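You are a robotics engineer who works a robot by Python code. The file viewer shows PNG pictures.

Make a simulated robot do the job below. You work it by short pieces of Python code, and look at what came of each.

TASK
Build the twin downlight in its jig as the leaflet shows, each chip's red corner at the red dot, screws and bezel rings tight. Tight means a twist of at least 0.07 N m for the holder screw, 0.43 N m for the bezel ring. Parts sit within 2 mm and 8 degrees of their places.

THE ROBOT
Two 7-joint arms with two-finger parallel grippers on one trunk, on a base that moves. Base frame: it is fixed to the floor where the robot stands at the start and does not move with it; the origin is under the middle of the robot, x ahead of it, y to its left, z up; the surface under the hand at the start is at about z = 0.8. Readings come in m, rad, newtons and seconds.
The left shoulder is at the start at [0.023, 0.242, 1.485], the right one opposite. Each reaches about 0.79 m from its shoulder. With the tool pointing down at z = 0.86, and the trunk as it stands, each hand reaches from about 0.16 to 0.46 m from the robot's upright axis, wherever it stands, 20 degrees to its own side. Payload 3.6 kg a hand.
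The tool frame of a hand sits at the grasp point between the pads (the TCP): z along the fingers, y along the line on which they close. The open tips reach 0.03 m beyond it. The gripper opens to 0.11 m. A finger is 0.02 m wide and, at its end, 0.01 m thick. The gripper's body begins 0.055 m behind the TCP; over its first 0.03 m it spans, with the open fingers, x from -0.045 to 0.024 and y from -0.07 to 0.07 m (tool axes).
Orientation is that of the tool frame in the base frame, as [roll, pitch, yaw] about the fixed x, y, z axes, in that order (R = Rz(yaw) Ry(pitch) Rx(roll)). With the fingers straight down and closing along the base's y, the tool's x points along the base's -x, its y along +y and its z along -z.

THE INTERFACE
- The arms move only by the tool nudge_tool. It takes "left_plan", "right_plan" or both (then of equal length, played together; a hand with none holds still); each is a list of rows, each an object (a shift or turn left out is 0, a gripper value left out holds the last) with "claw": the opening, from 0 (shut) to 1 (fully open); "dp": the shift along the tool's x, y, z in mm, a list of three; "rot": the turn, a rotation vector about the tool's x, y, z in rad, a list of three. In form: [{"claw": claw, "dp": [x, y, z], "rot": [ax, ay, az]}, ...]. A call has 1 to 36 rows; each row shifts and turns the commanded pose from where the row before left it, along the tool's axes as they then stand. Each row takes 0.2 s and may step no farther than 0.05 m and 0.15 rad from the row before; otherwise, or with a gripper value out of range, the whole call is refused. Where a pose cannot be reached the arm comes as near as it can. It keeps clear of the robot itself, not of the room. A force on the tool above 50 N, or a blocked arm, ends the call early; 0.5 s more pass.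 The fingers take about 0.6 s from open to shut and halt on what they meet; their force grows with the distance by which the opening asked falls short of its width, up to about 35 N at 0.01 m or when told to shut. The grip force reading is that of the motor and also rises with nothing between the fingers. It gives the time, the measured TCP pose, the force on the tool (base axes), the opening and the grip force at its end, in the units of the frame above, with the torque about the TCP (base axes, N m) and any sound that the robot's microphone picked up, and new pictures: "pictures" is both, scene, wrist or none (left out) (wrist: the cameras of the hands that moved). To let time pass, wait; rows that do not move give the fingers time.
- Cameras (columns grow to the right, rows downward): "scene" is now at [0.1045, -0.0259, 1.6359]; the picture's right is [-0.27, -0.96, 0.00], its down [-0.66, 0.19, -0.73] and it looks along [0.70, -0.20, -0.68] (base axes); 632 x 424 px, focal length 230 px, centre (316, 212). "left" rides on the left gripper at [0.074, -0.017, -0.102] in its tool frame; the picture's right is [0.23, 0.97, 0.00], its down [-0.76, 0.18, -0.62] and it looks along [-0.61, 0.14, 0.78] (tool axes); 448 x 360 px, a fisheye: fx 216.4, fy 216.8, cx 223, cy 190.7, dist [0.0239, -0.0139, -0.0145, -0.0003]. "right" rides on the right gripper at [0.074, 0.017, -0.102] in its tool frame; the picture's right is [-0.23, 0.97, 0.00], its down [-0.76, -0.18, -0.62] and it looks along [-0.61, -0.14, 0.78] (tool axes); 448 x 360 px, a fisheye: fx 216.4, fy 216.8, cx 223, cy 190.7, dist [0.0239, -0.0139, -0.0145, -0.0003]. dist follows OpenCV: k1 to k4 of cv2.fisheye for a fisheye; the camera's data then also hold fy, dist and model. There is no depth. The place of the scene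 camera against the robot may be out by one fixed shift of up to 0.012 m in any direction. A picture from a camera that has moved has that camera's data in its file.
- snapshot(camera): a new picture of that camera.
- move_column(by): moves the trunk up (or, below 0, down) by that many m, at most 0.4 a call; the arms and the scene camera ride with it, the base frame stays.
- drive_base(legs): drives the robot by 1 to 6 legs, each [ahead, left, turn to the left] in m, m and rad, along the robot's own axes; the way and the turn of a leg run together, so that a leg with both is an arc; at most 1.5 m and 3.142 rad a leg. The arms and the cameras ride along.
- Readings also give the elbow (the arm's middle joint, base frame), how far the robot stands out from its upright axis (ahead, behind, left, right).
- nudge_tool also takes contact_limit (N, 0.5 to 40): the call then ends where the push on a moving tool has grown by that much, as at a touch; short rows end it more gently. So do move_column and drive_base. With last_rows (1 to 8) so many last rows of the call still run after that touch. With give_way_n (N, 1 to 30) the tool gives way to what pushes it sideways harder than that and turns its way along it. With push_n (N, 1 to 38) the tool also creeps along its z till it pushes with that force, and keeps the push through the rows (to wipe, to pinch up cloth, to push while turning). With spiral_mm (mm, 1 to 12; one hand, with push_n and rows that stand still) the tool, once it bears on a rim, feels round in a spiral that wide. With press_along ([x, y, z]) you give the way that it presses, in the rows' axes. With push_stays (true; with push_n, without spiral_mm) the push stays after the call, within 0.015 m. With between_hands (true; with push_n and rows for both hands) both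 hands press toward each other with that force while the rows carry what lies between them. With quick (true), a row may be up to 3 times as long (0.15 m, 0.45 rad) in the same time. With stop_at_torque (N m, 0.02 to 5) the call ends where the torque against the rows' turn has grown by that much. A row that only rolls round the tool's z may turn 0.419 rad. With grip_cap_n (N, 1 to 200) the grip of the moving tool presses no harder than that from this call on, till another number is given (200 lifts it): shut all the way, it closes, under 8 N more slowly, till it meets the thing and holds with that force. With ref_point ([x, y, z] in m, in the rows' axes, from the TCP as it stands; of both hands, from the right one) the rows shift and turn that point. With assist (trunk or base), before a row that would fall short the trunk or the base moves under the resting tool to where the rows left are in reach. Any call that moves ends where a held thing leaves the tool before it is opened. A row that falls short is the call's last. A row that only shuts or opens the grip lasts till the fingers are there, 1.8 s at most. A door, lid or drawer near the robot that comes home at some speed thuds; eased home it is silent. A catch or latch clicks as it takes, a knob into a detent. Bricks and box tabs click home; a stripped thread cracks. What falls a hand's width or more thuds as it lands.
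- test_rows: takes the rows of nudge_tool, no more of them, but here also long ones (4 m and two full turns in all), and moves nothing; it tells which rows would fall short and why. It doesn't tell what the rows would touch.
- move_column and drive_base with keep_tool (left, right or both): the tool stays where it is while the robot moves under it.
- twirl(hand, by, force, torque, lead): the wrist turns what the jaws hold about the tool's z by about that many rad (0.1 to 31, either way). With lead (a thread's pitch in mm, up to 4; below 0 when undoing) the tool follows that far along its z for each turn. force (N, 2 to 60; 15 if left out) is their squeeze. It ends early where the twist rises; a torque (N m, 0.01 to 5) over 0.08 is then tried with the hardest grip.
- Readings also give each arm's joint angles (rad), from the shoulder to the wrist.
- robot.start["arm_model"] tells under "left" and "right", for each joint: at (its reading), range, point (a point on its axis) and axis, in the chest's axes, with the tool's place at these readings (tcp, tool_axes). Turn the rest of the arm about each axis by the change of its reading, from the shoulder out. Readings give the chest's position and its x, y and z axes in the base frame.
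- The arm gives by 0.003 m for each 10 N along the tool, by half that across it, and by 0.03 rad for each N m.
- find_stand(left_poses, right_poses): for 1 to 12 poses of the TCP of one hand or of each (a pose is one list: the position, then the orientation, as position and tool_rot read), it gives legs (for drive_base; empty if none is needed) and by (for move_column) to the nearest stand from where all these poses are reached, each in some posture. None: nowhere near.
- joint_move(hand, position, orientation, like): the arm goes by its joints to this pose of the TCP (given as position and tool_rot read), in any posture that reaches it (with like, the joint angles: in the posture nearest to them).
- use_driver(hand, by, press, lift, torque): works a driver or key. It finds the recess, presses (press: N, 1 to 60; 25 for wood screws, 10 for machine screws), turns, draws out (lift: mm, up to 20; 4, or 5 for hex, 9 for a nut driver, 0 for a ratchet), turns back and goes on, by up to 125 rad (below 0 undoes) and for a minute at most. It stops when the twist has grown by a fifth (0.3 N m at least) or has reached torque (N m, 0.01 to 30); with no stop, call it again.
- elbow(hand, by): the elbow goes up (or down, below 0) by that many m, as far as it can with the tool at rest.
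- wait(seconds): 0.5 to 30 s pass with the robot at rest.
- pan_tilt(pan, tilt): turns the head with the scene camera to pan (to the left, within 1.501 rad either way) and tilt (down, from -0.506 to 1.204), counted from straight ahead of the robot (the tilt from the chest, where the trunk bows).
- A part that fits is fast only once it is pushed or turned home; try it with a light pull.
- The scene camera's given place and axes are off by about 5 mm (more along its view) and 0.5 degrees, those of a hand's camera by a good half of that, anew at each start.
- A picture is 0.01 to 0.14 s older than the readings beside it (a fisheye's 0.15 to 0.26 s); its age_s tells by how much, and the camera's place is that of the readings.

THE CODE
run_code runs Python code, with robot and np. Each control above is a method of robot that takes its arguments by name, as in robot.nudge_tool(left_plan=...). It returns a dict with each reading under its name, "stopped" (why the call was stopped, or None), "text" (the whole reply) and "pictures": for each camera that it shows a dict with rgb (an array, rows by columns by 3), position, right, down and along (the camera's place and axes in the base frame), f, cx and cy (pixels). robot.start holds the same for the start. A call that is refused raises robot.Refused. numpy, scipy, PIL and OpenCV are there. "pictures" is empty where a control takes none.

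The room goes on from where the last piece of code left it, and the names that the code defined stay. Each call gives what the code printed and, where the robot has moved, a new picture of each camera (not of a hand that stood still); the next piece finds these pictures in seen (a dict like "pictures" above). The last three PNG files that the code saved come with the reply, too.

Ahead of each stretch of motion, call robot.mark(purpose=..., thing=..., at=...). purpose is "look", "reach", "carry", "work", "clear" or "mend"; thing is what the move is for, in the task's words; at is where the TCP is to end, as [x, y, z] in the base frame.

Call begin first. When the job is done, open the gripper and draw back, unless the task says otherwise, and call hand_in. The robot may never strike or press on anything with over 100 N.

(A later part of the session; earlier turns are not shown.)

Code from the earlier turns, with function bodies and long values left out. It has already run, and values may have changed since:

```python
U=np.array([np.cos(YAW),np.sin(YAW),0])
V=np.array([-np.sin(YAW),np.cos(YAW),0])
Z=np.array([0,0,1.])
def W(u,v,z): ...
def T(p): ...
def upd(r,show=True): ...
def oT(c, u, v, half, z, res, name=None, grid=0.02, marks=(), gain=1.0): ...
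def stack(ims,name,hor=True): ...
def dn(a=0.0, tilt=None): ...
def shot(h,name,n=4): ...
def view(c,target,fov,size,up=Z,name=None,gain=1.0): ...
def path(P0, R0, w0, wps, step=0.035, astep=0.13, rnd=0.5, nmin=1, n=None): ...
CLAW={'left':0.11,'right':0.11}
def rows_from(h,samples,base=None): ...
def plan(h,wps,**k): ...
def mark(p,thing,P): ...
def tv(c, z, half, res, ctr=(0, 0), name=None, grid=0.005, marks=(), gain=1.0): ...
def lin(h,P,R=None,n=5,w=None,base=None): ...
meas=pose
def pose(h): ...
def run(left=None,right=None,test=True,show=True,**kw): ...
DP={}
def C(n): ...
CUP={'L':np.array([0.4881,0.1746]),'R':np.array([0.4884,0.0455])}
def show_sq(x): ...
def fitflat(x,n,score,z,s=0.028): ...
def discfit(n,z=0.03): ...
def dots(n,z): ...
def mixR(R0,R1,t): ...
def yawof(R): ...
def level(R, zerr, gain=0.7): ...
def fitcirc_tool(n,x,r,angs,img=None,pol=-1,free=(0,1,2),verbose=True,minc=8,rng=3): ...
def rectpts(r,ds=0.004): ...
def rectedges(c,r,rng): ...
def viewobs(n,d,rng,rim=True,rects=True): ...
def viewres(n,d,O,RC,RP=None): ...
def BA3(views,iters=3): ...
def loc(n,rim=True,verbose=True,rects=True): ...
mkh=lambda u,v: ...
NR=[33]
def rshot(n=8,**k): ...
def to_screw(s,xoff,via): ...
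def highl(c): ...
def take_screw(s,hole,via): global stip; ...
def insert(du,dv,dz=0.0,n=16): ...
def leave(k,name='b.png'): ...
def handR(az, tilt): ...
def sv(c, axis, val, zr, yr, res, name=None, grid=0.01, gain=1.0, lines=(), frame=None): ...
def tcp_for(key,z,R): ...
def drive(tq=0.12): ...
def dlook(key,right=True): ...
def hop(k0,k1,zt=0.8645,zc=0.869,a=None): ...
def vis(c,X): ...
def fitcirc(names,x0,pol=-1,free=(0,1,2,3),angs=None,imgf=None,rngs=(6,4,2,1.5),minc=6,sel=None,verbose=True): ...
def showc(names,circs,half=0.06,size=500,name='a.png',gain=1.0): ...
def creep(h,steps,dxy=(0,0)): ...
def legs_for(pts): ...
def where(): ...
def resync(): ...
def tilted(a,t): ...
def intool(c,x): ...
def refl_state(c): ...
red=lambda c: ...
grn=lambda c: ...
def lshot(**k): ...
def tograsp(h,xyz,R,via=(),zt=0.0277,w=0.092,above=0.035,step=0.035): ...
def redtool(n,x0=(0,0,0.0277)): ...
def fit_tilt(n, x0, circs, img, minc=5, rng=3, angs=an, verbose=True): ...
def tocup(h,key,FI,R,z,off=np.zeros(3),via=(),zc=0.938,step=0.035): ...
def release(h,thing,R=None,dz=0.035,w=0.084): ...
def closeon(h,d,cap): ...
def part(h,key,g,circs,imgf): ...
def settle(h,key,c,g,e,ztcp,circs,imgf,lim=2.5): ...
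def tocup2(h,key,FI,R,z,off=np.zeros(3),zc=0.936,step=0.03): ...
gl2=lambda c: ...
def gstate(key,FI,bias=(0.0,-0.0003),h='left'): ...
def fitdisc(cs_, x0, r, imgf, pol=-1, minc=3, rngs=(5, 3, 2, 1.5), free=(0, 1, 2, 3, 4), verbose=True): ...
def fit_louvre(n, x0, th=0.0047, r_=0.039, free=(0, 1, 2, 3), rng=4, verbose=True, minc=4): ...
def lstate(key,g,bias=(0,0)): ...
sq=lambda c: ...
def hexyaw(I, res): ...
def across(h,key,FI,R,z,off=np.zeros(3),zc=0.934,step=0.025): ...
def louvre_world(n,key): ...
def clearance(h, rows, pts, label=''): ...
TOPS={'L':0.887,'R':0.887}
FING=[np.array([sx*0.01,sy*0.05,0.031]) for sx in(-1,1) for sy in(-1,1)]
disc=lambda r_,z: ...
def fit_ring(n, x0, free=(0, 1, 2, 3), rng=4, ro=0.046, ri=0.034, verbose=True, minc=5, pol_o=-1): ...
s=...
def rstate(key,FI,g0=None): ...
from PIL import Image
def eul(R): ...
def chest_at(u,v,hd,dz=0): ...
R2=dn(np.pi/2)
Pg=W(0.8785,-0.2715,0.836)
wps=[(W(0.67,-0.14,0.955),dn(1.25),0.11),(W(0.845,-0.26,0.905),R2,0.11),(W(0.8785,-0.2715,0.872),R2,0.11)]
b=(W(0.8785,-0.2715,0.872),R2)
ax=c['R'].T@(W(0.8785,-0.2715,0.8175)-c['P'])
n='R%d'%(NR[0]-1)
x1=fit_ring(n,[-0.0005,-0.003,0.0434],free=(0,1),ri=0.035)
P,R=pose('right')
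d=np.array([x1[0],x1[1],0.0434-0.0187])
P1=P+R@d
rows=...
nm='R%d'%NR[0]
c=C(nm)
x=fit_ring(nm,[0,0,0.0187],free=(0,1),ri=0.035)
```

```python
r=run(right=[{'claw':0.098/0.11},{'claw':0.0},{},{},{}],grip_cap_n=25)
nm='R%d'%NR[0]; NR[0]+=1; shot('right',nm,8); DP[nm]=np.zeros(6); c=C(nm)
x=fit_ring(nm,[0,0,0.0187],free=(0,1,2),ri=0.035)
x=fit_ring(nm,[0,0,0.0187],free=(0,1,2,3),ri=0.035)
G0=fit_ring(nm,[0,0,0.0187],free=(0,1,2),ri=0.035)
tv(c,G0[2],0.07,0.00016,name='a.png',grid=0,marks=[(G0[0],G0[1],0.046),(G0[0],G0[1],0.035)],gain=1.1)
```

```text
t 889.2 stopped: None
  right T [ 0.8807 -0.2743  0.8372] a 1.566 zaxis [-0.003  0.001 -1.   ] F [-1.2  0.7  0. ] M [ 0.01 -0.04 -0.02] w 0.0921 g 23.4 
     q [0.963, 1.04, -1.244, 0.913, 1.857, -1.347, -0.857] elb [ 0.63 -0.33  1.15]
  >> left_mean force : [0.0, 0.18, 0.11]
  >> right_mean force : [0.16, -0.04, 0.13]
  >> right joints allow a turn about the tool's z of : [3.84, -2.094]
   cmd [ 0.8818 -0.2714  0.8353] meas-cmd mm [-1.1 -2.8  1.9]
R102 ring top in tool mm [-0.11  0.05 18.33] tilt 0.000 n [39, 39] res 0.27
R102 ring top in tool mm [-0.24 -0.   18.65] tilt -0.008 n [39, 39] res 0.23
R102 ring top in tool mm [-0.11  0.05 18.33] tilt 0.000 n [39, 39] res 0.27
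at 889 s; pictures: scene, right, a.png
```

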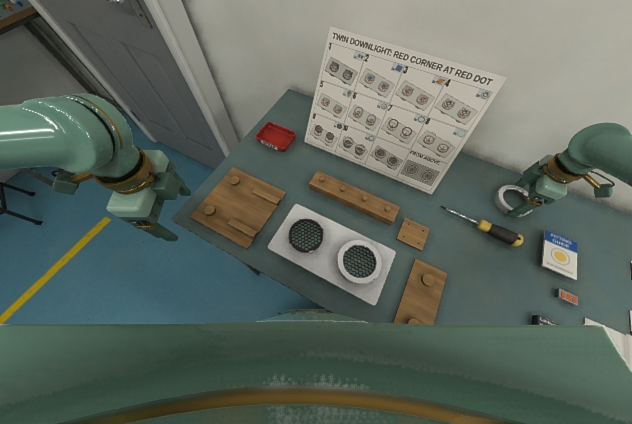

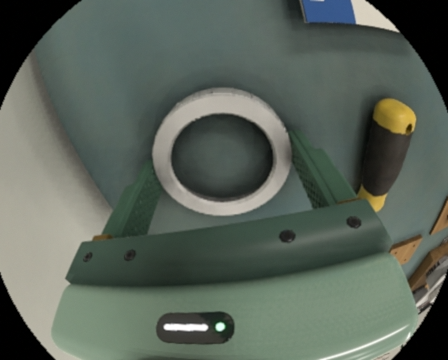

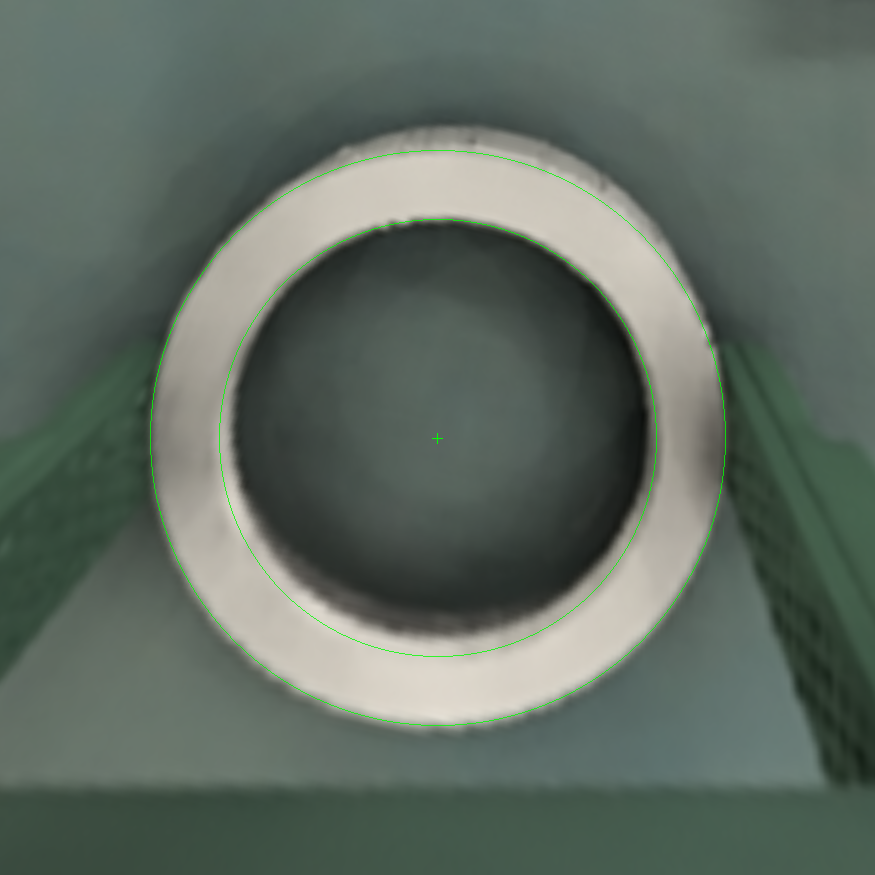

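```python
FI=np.array([0.0,0.0,0.0365])
P,R=pose('right')
Rf=dn(np.pi+0.15)
off=0.0005*U+0.003*V
Pf=W(*CUP['L'],0.8915)-Rf@FI+off
mark('carry','bezel ring',Pf-Z*0.018)
rows=rows_from('right',[(P+Z*0.004,R,None),(P+Z*0.016,R,None)]); b=(P+Z*0.016,R)
Pb=Pf.copy(); Pb[2]=0.948
sam=path(b[0],b[1],None,[(W(0.845,-0.255,0.91),dn(np.pi/2+0.12)),(W(0.68,-0.145,0.958),dn(np.pi/2+0.7)),(W(0.525,0.10,0.956),dn(np.pi+0.0)),(Pb,Rf),(Pf+Z*0.008,Rf)],step=0.034,astep=0.13,rnd=0.7)
rows+=rows_from('right',sam,base=b); b=(Pf+Z*0.008,Rf)
rows+=rows_from('right',lin('right',Pf,Rf,3,base=b),base=b)+[{},{},{}]
print(len(rows))
clearance('right',rows,FING+disc(0.047,0.037))
print(np.round([T(s[0]) for s in sam],3))
print(robot.test_rows(right_plan=rows)['text'])
```

```text
29
 least clearance over the housing (np.float64(0.0040000000000000036), array([0.535, 0.185, 0.891]))
[[ 0.873 -0.268  0.865]
 [ 0.856 -0.26   0.892]
 [ 0.835 -0.248  0.912]
 [ 0.809 -0.231  0.921]
 [ 0.782 -0.213  0.928]
 [ 0.755 -0.195  0.936]
 [ 0.728 -0.177  0.944]
 [ 0.701 -0.159  0.952]
 [ 0.677 -0.138  0.957]
 [ 0.659 -0.111  0.958]
 [ 0.641 -0.083  0.957]
 [ 0.623 -0.055  0.957]
 [ 0.606 -0.027  0.957]
 [ 0.588  0.001  0.957]
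 [ 0.57   0.029  0.957]
 [ 0.552  0.057  0.956]
 [ 0.535  0.085  0.956]
 [ 0.519  0.114  0.954]
 [ 0.505  0.144  0.952]
 [ 0.492  0.171  0.946]
 [ 0.489  0.178  0.936]]
every row is in reach
at 889 s; pictures: scene
```

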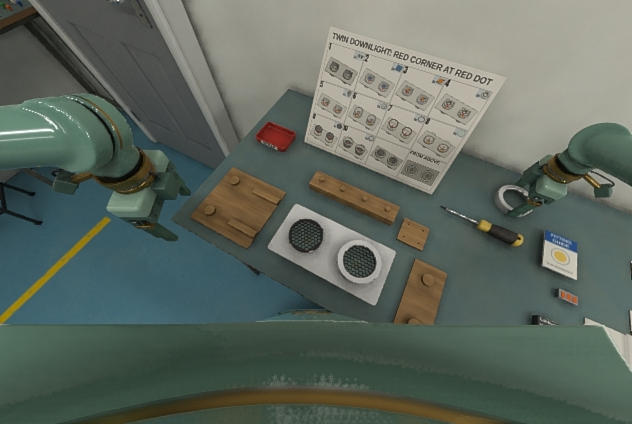

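```python
r=run(right=rows)
c,e=rstate('L',FI)
n=c['name']
x=fit_ring(n,list(G0[:3]),free=(0,1,2,3),ri=0.035)
x=fit_ring(n,list(G0[:3]),free=(0,1,2),ri=0.035)
```

```text
t 895.1 stopped: None
  right T [0.4902 0.1766 0.9278] a -2.997 zaxis [-0.002  0.003 -1.   ] F [-0.3 -0.1 -1.2] M [-0.01 -0.01  0.02] w 0.0921 g 23.4 
     q [1.155, 0.206, -1.557, 1.92, 1.747, -2.023, -0.429] elb [ 0.63 -0.08  1.11]
  >> left_mean force : [-0.24, 0.18, 0.02]
  >> right_mean force : [-0.11, -0.03, -0.47]
  >> right joints allow a turn about the tool's z of : [3.491, -2.618]
   cmd [0.4886 0.1776 0.928 ] meas-cmd mm [ 1.6 -1.  -0.2]
R103 true TCP [0.4897 0.1745 0.9278] +- [0.11 0.18 0.18] corr [-0.5 -2.   0.   1.2 -3.1 -2.9] zaxis [ 0.0016  0.0046 -1.    ] a -2.9995 {'jig': 100, 'block': 0, 'rack': 0, 'lboard': 35} res 0.15
ring bottom [0.4898 0.1747 0.8913] to go mm [-1.65 -0.11]
R103 ring top in tool mm [-1.18 -0.11 21.24] tilt -0.060 n [25, 39] res 0.48
R103 ring top in tool mm [ 0.38 -0.15 17.87] tilt 0.000 n [25, 36] res 0.46
at 895 s; pictures: scene, right, a.png
```

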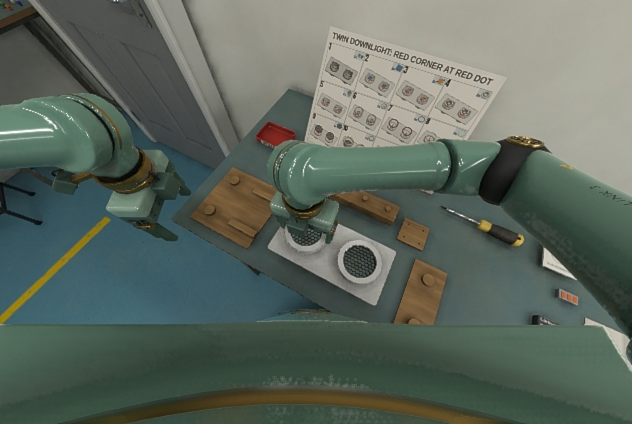

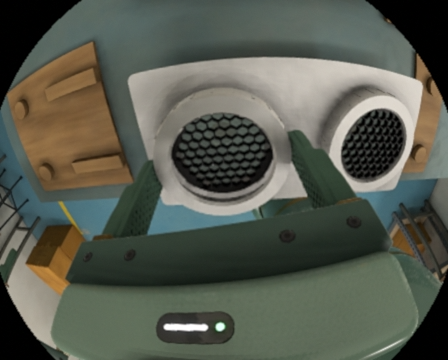

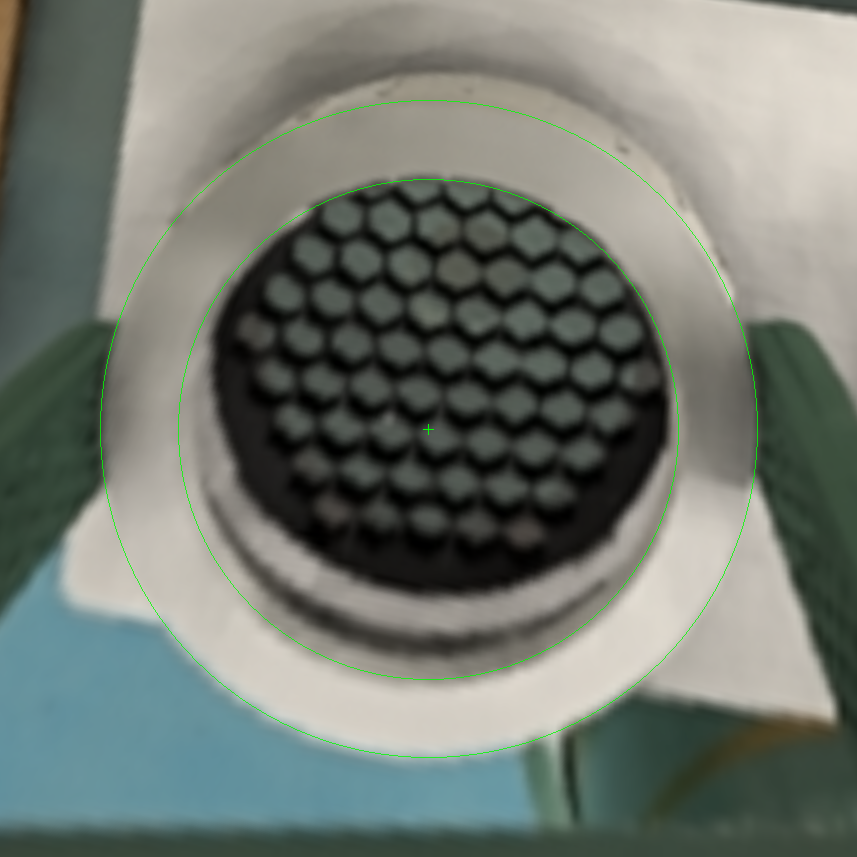

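```python
P,R=pose('right')
rows=rows_from('right',[(P-0.0013*U-Z*0.001,R,None),(P-0.0013*U-Z*0.0025,R,None),(P-0.0013*U-Z*0.004,R,None)])+[{},{}]
r=run(right=rows,contact_limit=3)
c,e=rstate('L',FI)
```

```text
t 896.3 stopped: None
  right T [0.4881 0.1756 0.9245] a -2.997 zaxis [-0.002  0.003 -1.   ] F [-0.6  1.  -1. ] M [ 0.02 -0.02  0.01] w 0.0921 g 22.6 
     q [1.147, 0.204, -1.56, 1.916, 1.735, -2.018, -0.433] elb [ 0.63 -0.08  1.11]
  >> left_mean force : [-0.45, 0.21, -0.17]
  >> right_mean force : [-0.06, 0.13, -0.26]
  >> right joints allow a turn about the tool's z of : [3.491, -2.618]
   cmd [0.4873 0.1776 0.924 ] meas-cmd mm [ 0.8 -2.   0.5]
R104 true TCP [0.4888 0.1744 0.924 ] +- [0.1  0.18 0.17] corr [ 0.8 -1.2 -0.5  1.3 -3.8 -3.4] zaxis [ 0.0023  0.0047 -1.    ] a -3.0000 {'jig': 95, 'block': 0, 'rack': 0, 'lboard': 35} res 0.13
ring bottom [0.4889 0.1746 0.8875] to go mm [-0.81  0.01]
at 896 s; pictures: scene, right, a.png
```

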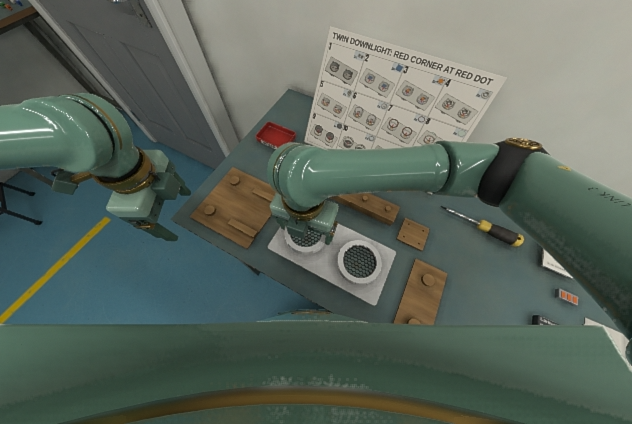

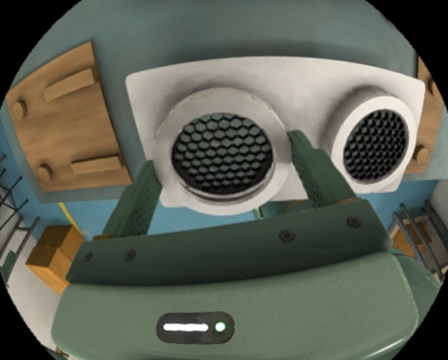

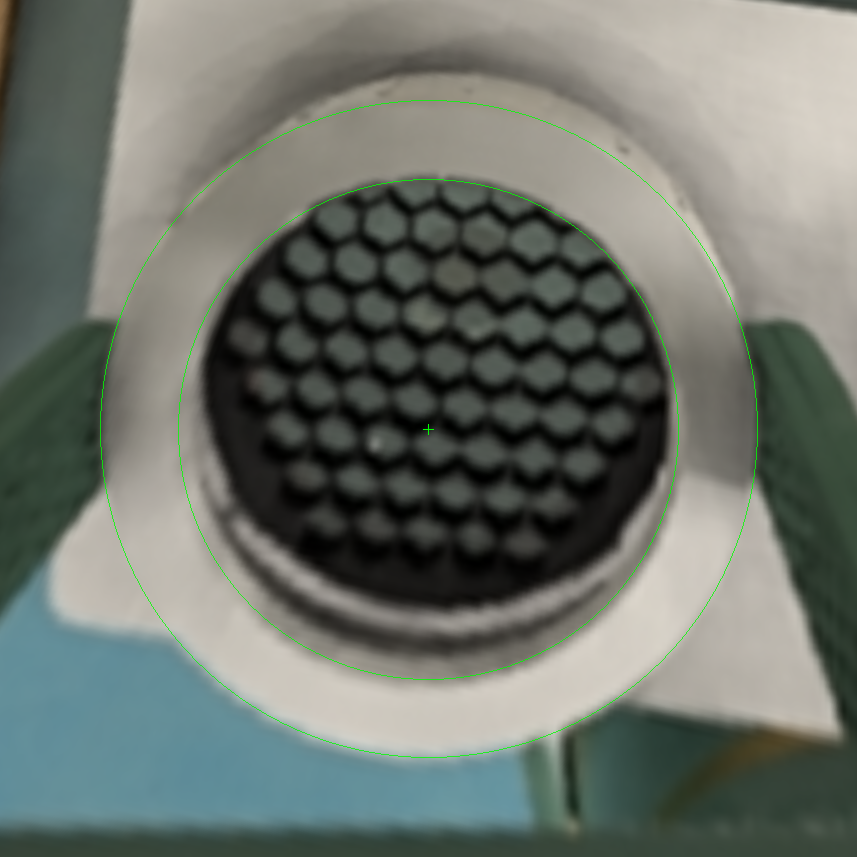

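```python
rows=creep('right',[0.001,0.001,0.0015,0.002,0.002,0.002,0.0015,0.001,0.001,0.0008,0.0008,0.0008,0.0008],dxy=(-0.0006,0))+[{},{}]
r=run(right=rows,contact_limit=3)
c,e=rstate('L',FI)
x=fit_ring(c['name'],list(G0[:3]),free=(0,1,2),ri=0.035)
```

```text
t 898.4 stopped: stopped in row 8 (right hand): the force on the tool changed by as much as was asked; the commanded pose now lies on the row's line, as far along as the tool got
  right T [0.487  0.1748 0.9159] a -2.997 zaxis [ 0.     0.004 -1.   ] F [ 1.8  0.3 -1.6] M [ 0.04 -0.03 -0.03] w 0.0921 g 23.6 
     q [1.127, 0.202, -1.567, 1.904, 1.705, -2.005, -0.447] elb [ 0.63 -0.08  1.1 ]
  >> right joints allow a turn about the tool's z of : [3.491, -2.618]
  >> stopped in row 8 (right hand) : the force on the tool changed by as much as was asked; the commanded pose now lies on the row's line, as far along as the tool got
   cmd [0.4867 0.1776 0.9159] meas-cmd mm [ 0.3 -2.8  0. ]
R105 true TCP [0.4878 0.1746 0.9154] +- [0.09 0.19 0.2 ] corr [ 0.8 -0.2 -0.5  1.3 -2.  -2.8] zaxis [ 0.0025  0.0049 -1.    ] a -2.9994 {'jig': 82, 'block': 0, 'rack': 0, 'lboard': 27} res 0.13
ring bottom [0.4879 0.1748 0.8789] to go mm [ 0.24 -0.18]
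R105 ring top in tool mm [ 0.07 -0.   18.61] tilt 0.000 n [30, 39] res 0.28
at 898 s; pictures: scene, right, a.png
```

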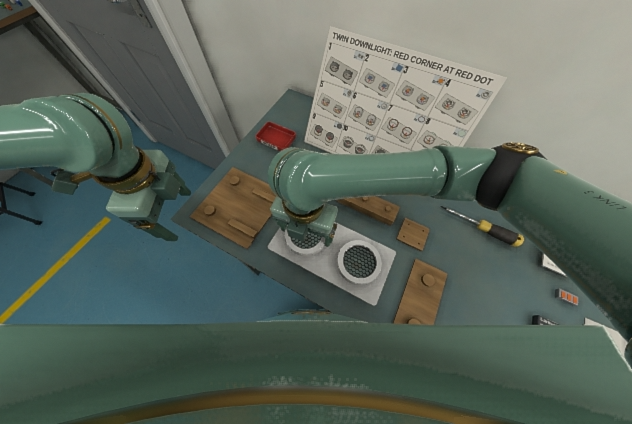

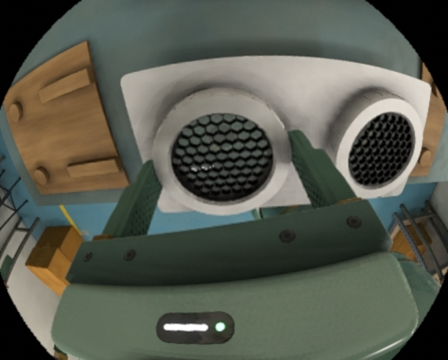

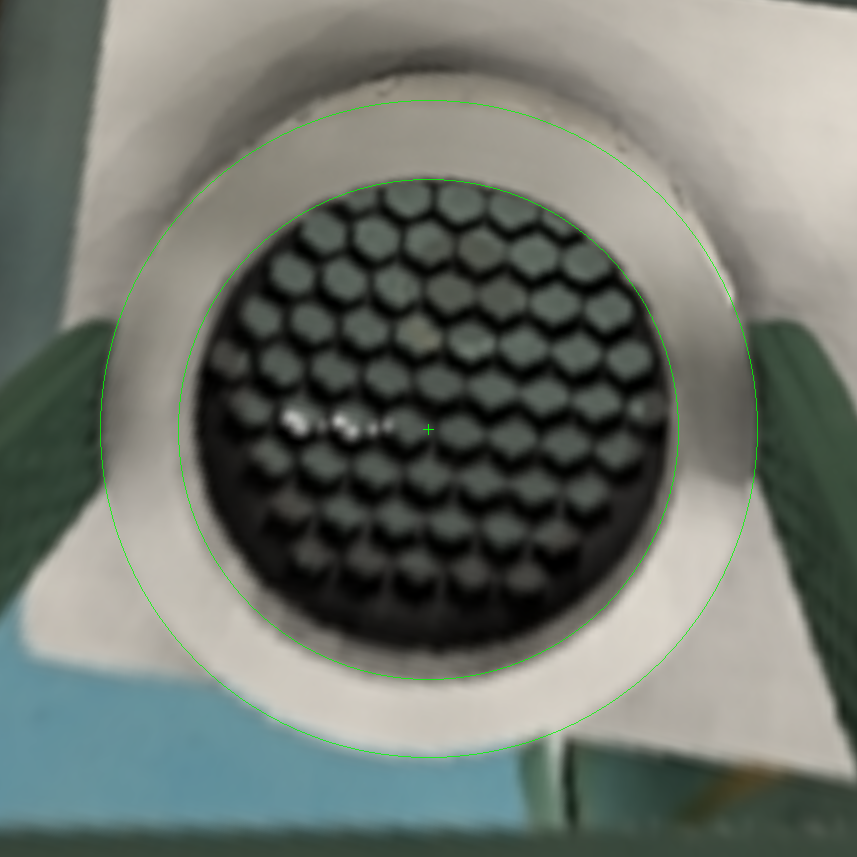

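```python
rows=creep('right',[0.001,0.001,0.001,0.0008,0.0008,0.0008,0.0008,0.0008],dxy=(0.0002,0))+[{},{}]
r=run(right=rows,contact_limit=4)
c,e=rstate('L',FI)
x=fit_ring(c['name'],list(G0[:3]),free=(0,1,2),ri=0.035)
```

```text
t 900.0 stopped: stopped in row 6 (right hand): the force on the tool changed by as much as was asked; the commanded pose now lies on the row's line, as far along as the tool got
  right T [0.4867 0.1759 0.9106] a -2.992 zaxis [ 0.004 -0.001 -1.   ] F [ 2.9  1.2 -1.7] M [ 0.2  -0.02  0.06] w 0.0921 g 23.2 
     q [1.122, 0.199, -1.573, 1.892, 1.695, -2.004, -0.461] elb [ 0.63 -0.07  1.1 ]
  >> right joints allow a turn about the tool's z of : [3.491, -2.618]
  >> stopped in row 6 (right hand) : the force on the tool changed by as much as was asked; the commanded pose now lies on the row's line, as far along as the tool got
   cmd [0.4869 0.1776 0.9106] meas-cmd mm [-0.2 -1.7 -0. ]
R106 true TCP [0.4884 0.1748 0.9111] +- [0.08 0.17 0.18] corr [ 1.7 -1.2  0.5  1.9 -2.6 -2.8] zaxis [ 0.0067  0.0009 -1.    ] a -2.9944 {'jig': 81, 'block': 0, 'rack': 0, 'lboard': 28} res 0.11
ring bottom [0.4887 0.1748 0.8746] to go mm [-0.57 -0.21]
R106 ring top in tool mm [ 0.05  0.06 18.36] tilt 0.000 n [31, 39] res 0.37
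at 900 s; pictures: scene, right, a.png
```

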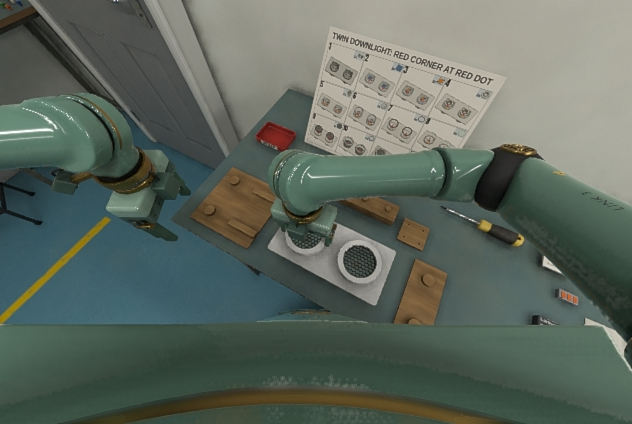

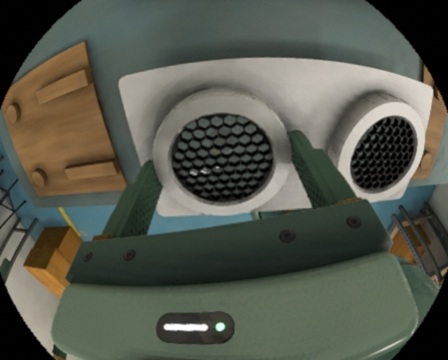

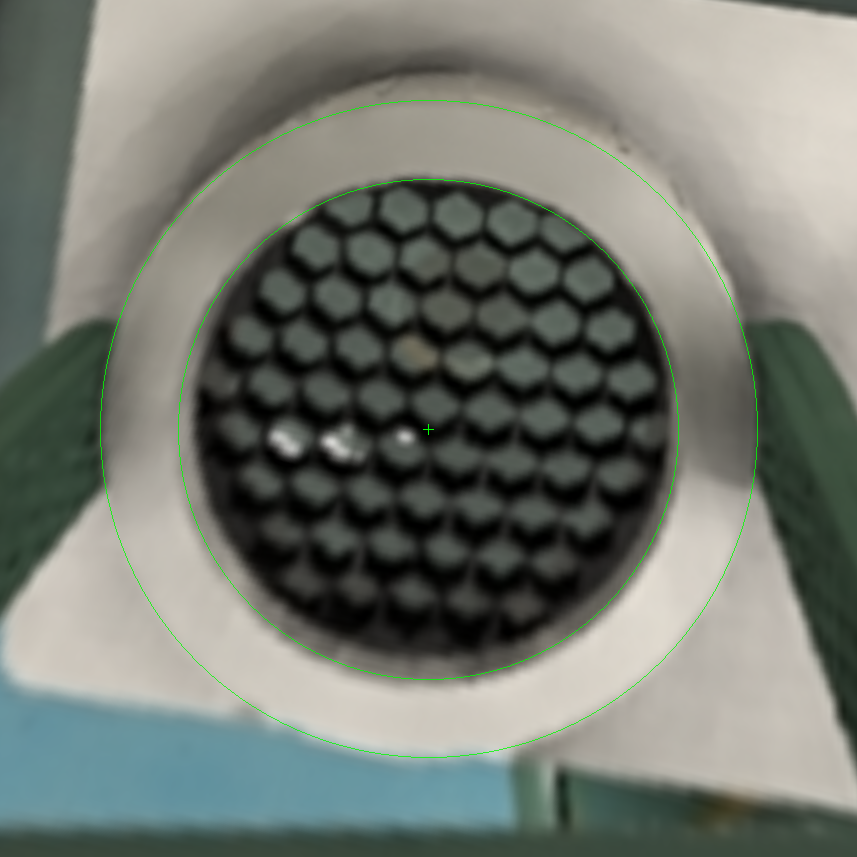

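```python
P,R=pose('right')
mark('work','bezel ring',P-Z*0.002)
rows=[{'rot':[0,0,x]} for x in [0.08,0.15,0.22]+[0.28]*8+[0.2,0.1]]+[{},{}]
r=run(right=rows,push_n=4,stop_at_torque=0.35)
c,e=rstate('L',FI)
x=fit_ring(c['name'],list(G0[:3]),free=(0,1,2),ri=0.035); print('world',np.round(T(c['P']+c['R']@x[:3]),4))
```

```text
t 903.4 stopped: None
  right T [0.488  0.1754 0.91  ] a 0.302 zaxis [-0.001 -0.001 -1.   ] F [ 3.4 -3.7  1.8] M [ 0.06 -0.08  0.02] w 0.092 g 23.0 
     q [1.306, 0.183, -1.756, 1.888, 1.7, -1.751, 2.491] elb [ 0.64 -0.06  1.14]
  >> left_mean force : [0.05, -0.02, 0.05]
  >> right_mean force : [2.49, -3.66, 3.91]
  >> right joints allow a turn about the tool's z of : [0.524, -5.585]
   cmd [0.488  0.1754 0.91  ] meas-cmd mm [0. 0. 0.]
R107 true TCP [0.4881 0.175  0.9097] +- [0.07 0.18 0.19] corr [ 0.  -0.4 -0.3 -3.1  3.3 -1.3] zaxis [-0.0041 -0.0039 -1.    ] a 0.3002 {'jig': 100, 'block': 38, 'rack': 0, 'lboard': 35} res 0.27
ring bottom [0.4879 0.1749 0.8732] to go mm [ 0.18 -0.25]
R107 ring top in tool mm [ 0.44 -0.05 18.38] tilt 0.000 n [13, 39] res 0.23
world [0.4876 0.1747 0.8913]
at 903 s; pictures: scene, right, a.png
```

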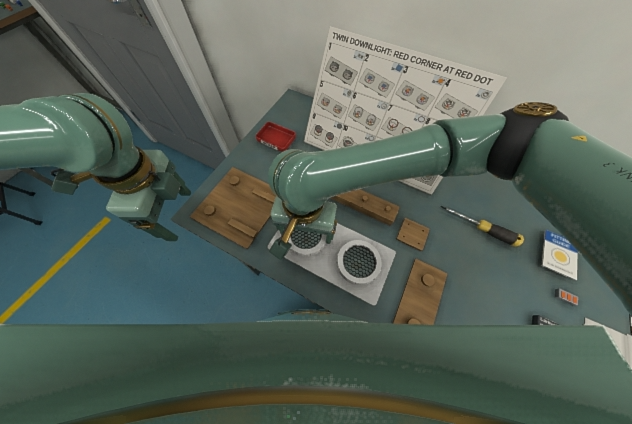

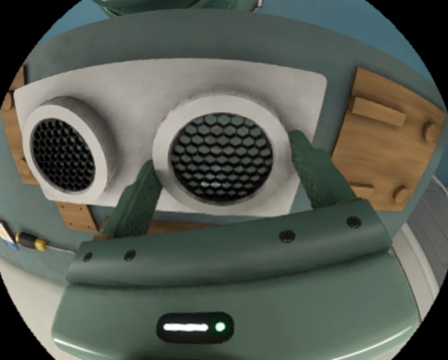

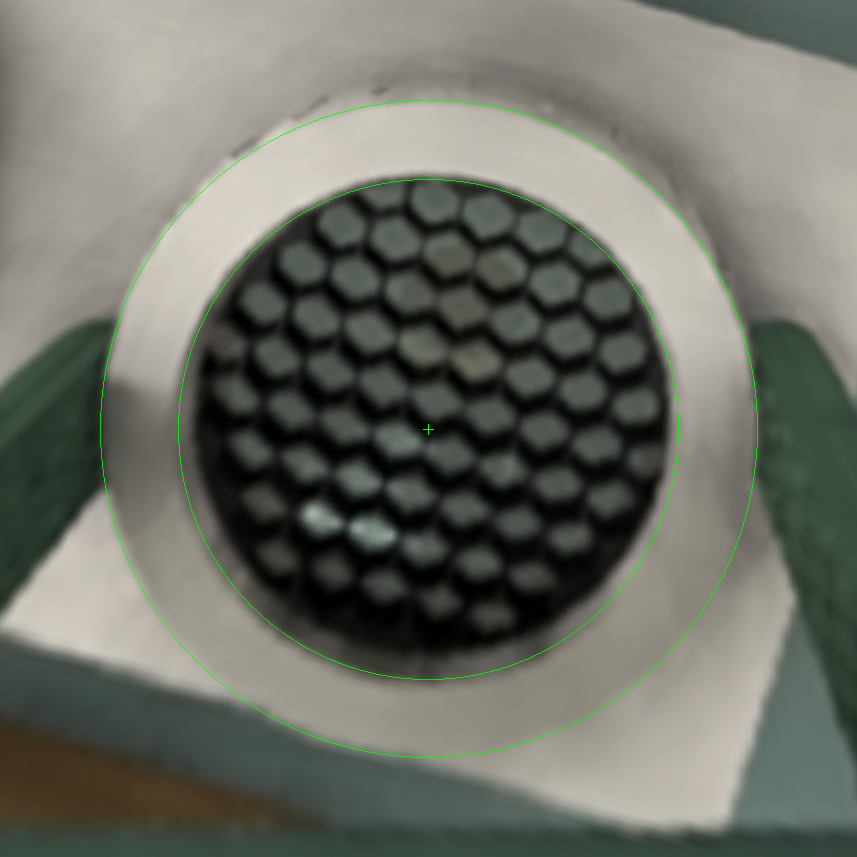

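```python
P,R=pose('right')
mark('work','bezel ring',P-Z*0.001)
r=robot.twirl(hand='right',by=12,force=15,torque=0.6,lead=1.5)
print(r['text'])
upd(r,False); resync()
c=rshot(12,rim=False); n='R%d'%(NR[0]-1)
ax=c['R'].T@(W(*CUP['L'],0.8905)-c['P'])
for free in[(0,1,2,3),(0,1,2)]:
    x=fit_ring(n,list(ax),free=free,ri=0.035); print('   world',np.round(T(c['P']+c['R']@x[:3]),4))
tv(c,x[2],0.06,0.00014,name='a.png',grid=0,marks=[(ax[0],ax[1],0.046),(ax[0],ax[1],0.035)],gain=1.1)
```

```text
time: 924.7
left_position: [0.4846, 0.2768, 0.9789]
left_tool_rot: [-3.139, 0.0, 1.763]
left_contact_force: [0.1, -0.3, 0.3]
left_mean force: [0.14, -0.04, -0.24]
left_wrist_torque: [0.03, 0.03, -0.05]
left_gripper_width: 0.09
left_grip_force: 0.0
left_joint angles: [1.564, 1.161, -1.808, 2.321, 1.805, -1.63, 0.106]
left_elbow: [0.3104, 0.4957, 1.2337]
right_position: [0.5194, 0.0236, 0.9089]
right_tool_rot: [-3.132, 0.004, -1.21]
right_contact_force: [0.5, 0.1, 0.0]
right_mean force: [-0.4, 0.06, -0.1]
right_wrist_torque: [0.01, 0.0, 0.01]
right_gripper_width: 0.1097
right_grip_force: 0.1
right_joint angles: [1.344, 0.185, -1.796, 1.899, 1.688, -1.695, 0.56]
right_elbow: [0.6033, -0.2474, 1.1523]
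trunk travel left (down, up): [-0.374, 0.389]
robot x, y, heading: [0.2094, -0.0496, 0.197]
stands out: [0.414, 0.305, 0.582, 0.332]
chest position: [0.2435, -0.0431, 1.2602]
chest axes: [[0.9772, 0.1926, -0.0899], [-0.1934, 0.9811, -0.0002], [0.0881, 0.0176, 0.996]]
head pan, tilt: [0.0, 1.1]
fingers rolled: 1.972
strokes: 3
stopped: the twist at the wrist rose to the torque asked for
R108 true TCP [0.4895 0.1752 0.9093] +- [0.09 0.32 0.15] corr [-0.2  0.6  0.4 -6.2 -0.9 -3. ] zaxis [ 0.0061  0.0028 -1.    ] a 2.2256 {'jig': 59, 'block': 0, 'rack': 72, 'lboard': 0} res 0.23
R108 ring top in tool mm [-1.27  1.22 18.82] tilt -0.017 n [39, 39] res 0.33
   world [0.4879 0.1755 0.8905]
R108 ring top in tool mm [-1.15  1.26 18.7 ] tilt 0.000 n [40, 39] res 0.31
   world [0.4879 0.1754 0.8906]
at 925 s; pictures: scene, right, a.png
```

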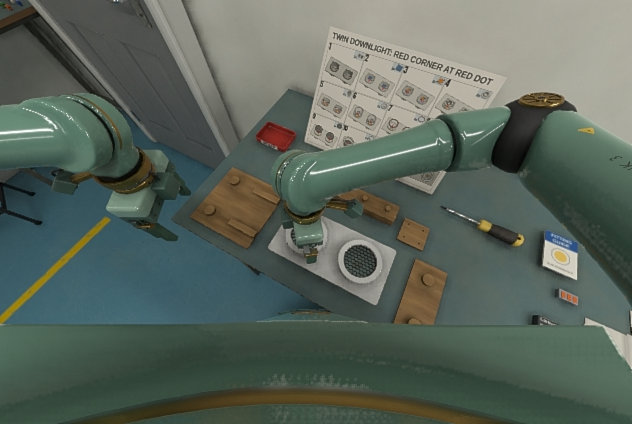

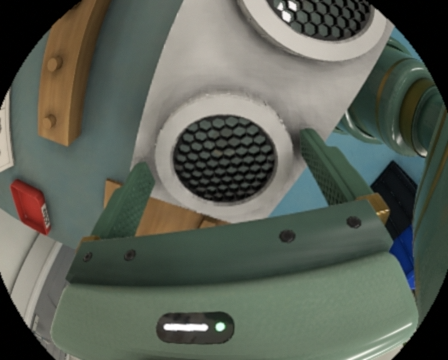

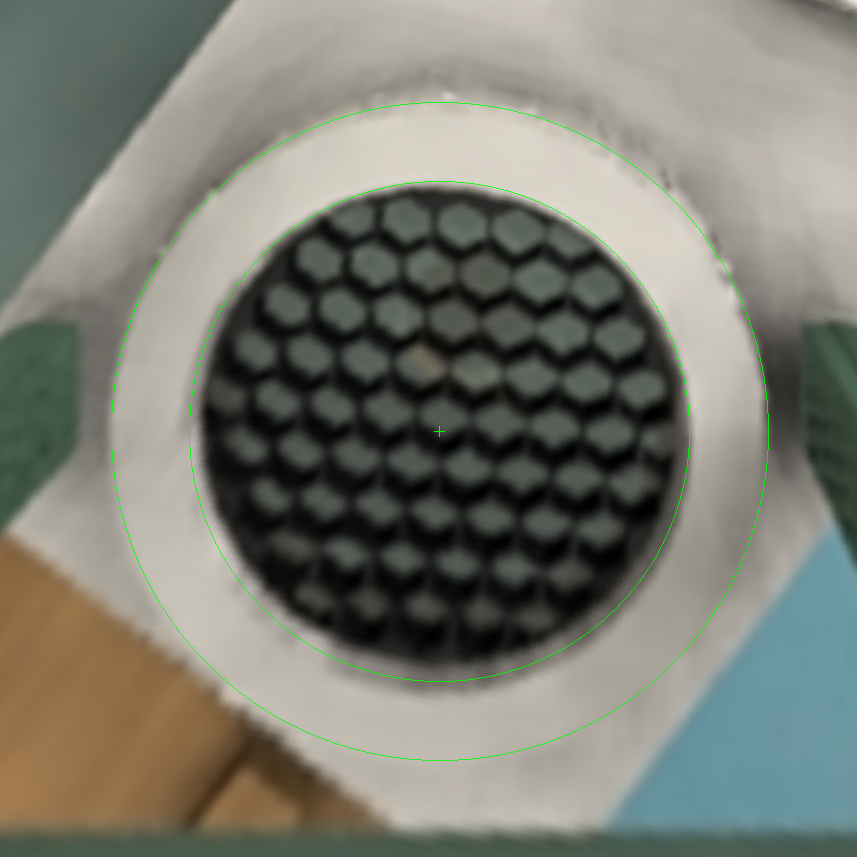

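```python
for n,k in [('R97','R'),('R98','R'),('R99','R'),('R99','L'),('R106','L'),('R107','L'),('R108','L')]:
    c=C(n)
    print(n,k,hexyaw(oT(c,*CUP[k],0.032,0.8841,0.0005,grid=0),0.0005)[0])
ims=[oT(C('R99'),*CUP['R'],0.055,0.886,0.0002,grid=0,gain=1.1),oT(C('R108'),*CUP['L'],0.055,0.886,0.0002,grid=0,gain=1.1)]
stack(ims[::-1],'a.png')
```

```text
R97 R 0.0
R98 R 0.0
R99 R 0.5
R99 L 2.0
R106 L 2.0
R107 L 2.0
R108 L 2.0
at 925 s; pictures: a.png
```

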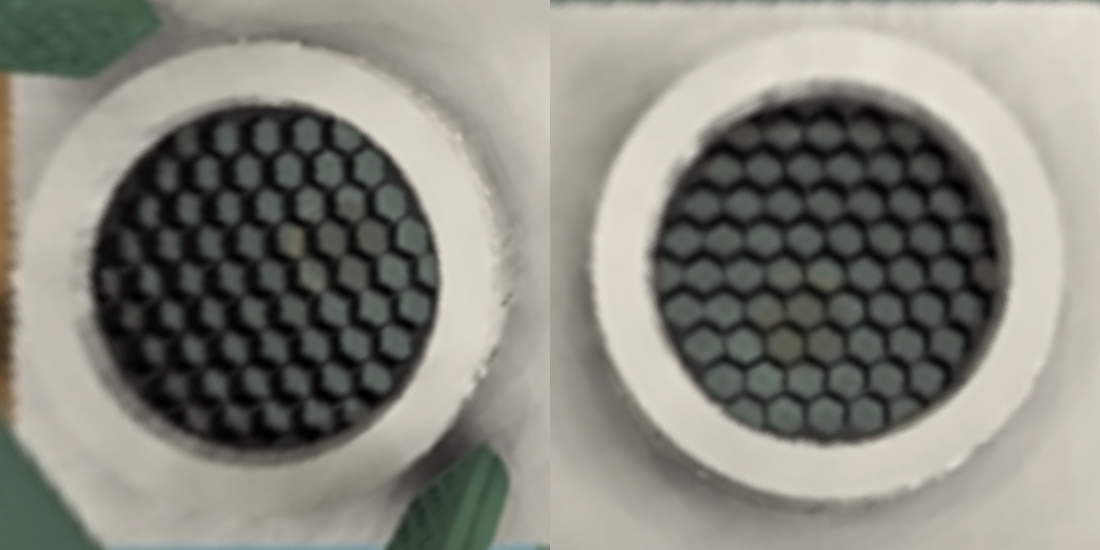

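```python
TOPS['L']=0.892; CLAW['right']=0.11
P,R=pose('right')
Pe=W(0.53,-0.10,1.01)
mark('clear','bezel ring',Pe)
rows=rows_from('right',[(P+Z*0.005,R,None),(P+Z*0.018,R,None)]); b=(P+Z*0.018,R)
rows+=rows_from('right',path(b[0],b[1],None,[(P+Z*0.065,R),(Pe,R)],step=0.038,rnd=0.8),base=b)+[{},{}]
clearance('right',rows[4:] if False else rows,[np.array([sx*0.01,sy*0.056,0.031]) for sx in(-1,1) for sy in(-1,1)])
r=run(right=rows)
s=robot.snapshot(camera='scene')['pictures']['scene']['rgb']
Image.fromarray(s).resize((1264,848),Image.BICUBIC).save('a.png')
Image.fromarray(s[170:340,230:440]).resize((1050,850),Image.BICUBIC).save('b.png')
where()
```

```text
least clearance over the housing (np.float64(0.007274498313497468), array([0.452, 0.133, 0.879]))
Traceback (most recent call last):
  File "code250", line 8, in <module>
    r=run(right=rows)
  File "code25", line 7, in run
    r=_run(left,right,test,show,**kw)
  File "code19", line 48, in run
    if 'every row' not in t: raise RuntimeError(t)
                             ^^^^^^^^^^^^^^^^^^^^^
RuntimeError: right hand would fall short: row 9, 10, 11, 12 (row 9: joint 4 at its end (1 is at the shoulder); short by 0.025 m and 0.0 rad; the last pose is in reach with the trunk moved by 0.1 m; with assist the robot looks for a place from which the rows are in reach)
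at 925 s; pictures: scene
```

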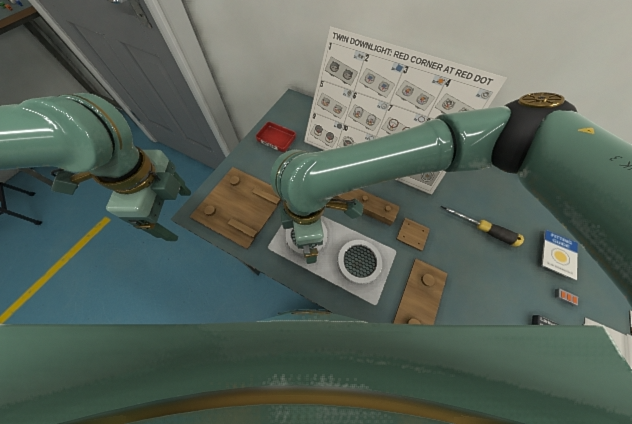

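```python
P,R=pose('right')
Pe=W(0.63,-0.13,1.0)
mark('clear','bezel ring',Pe)
rows=rows_from('right',[(P+Z*0.005,R,None),(P+Z*0.018,R,None)]); b=(P+Z*0.018,R)
rows+=rows_from('right',path(b[0],b[1],None,[(P+Z*0.065,R),(Pe,R)],step=0.038,rnd=0.8),base=b)+[{},{}]
r=run(right=rows)
s=robot.snapshot(camera='scene')['pictures']['scene']['rgb']
Image.fromarray(s).resize((1264,848),Image.BICUBIC).save('a.png')
Image.fromarray(s[170:340,230:440]).resize((1050,850),Image.BICUBIC).save('b.png')
where()
```

```text
t 928.0 stopped: None
  right T [ 0.629  -0.1301  1.0037] a 2.229 zaxis [ 0.004  0.011 -1.   ] F [-0.2  0.   0.4] M [-0.   -0.03 -0.01] w 0.1097 g 0.1 
     q [1.499, 1.45, -1.674, 2.438, 1.864, -1.688, -0.22] elb [ 0.57 -0.41  1.25]
  >> left_mean force : [0.0, 0.07, 0.1]
  >> right_mean force : [-0.14, -0.09, -0.3]
  >> right joints allow a turn about the tool's z of : [3.142, -2.793]
   cmd [ 0.63 -0.13  1.  ] meas-cmd mm [-1.  -0.1  3.7]
robot [0.215 0.014] hd 0.496 chest [0.246 0.03  1.26 ] out [0.391, 0.305, 0.582, 0.613]
at 928 s; pictures: scene, right, a.png, b.png
```

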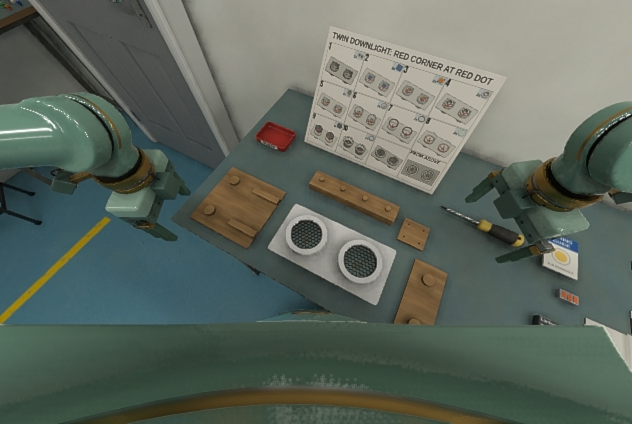

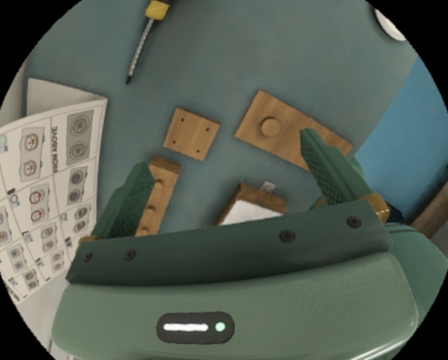

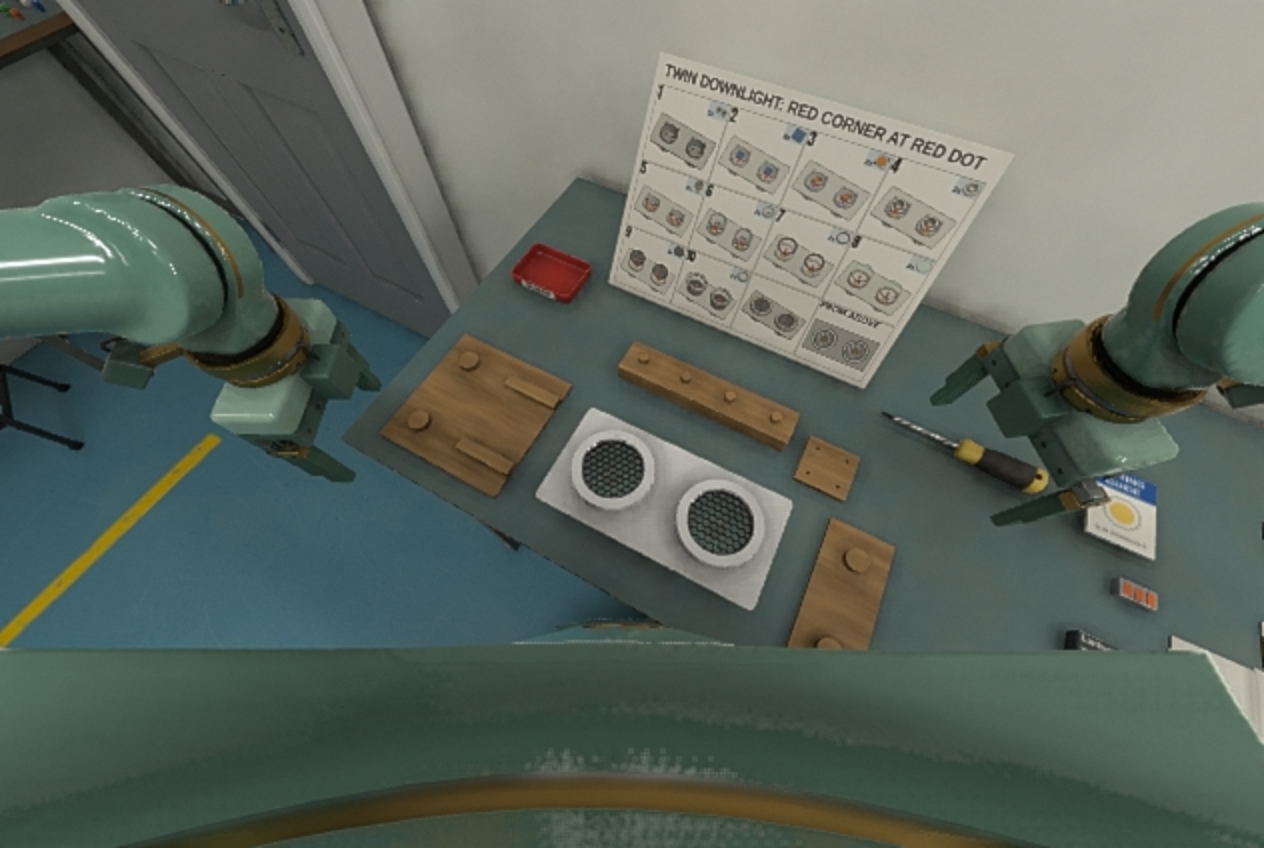

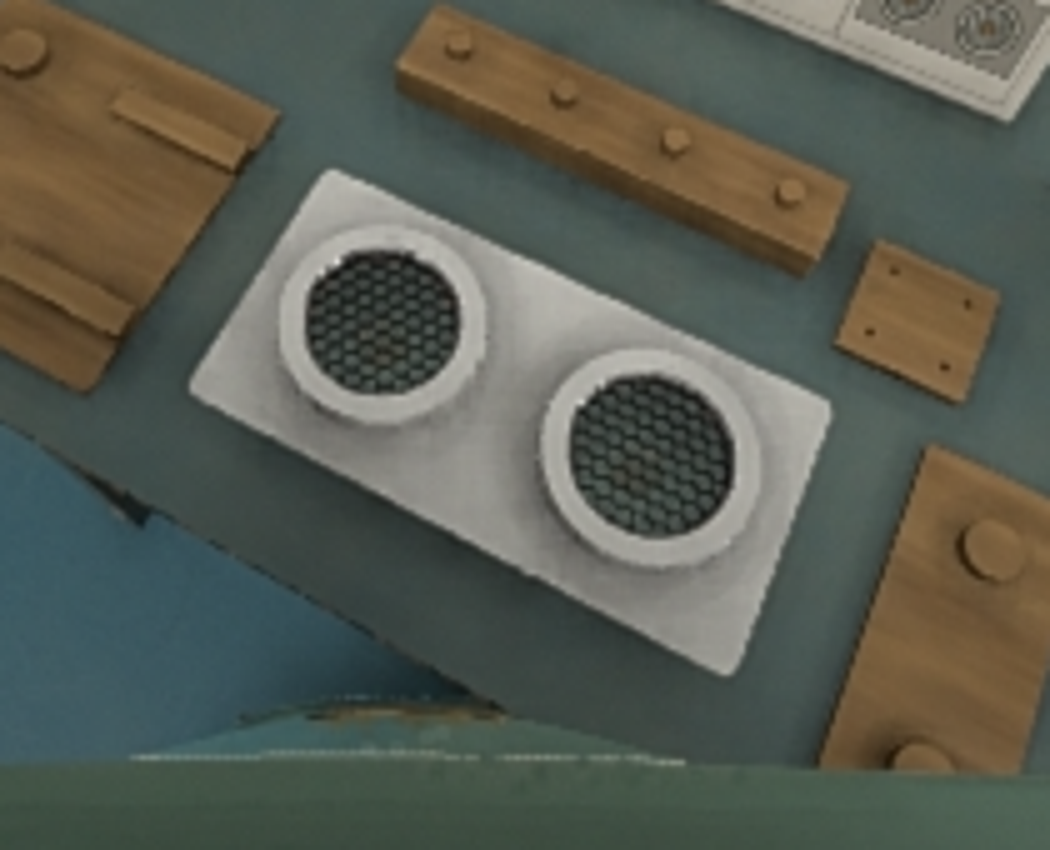

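Request:
hand_in()

```text
Handed in.
```

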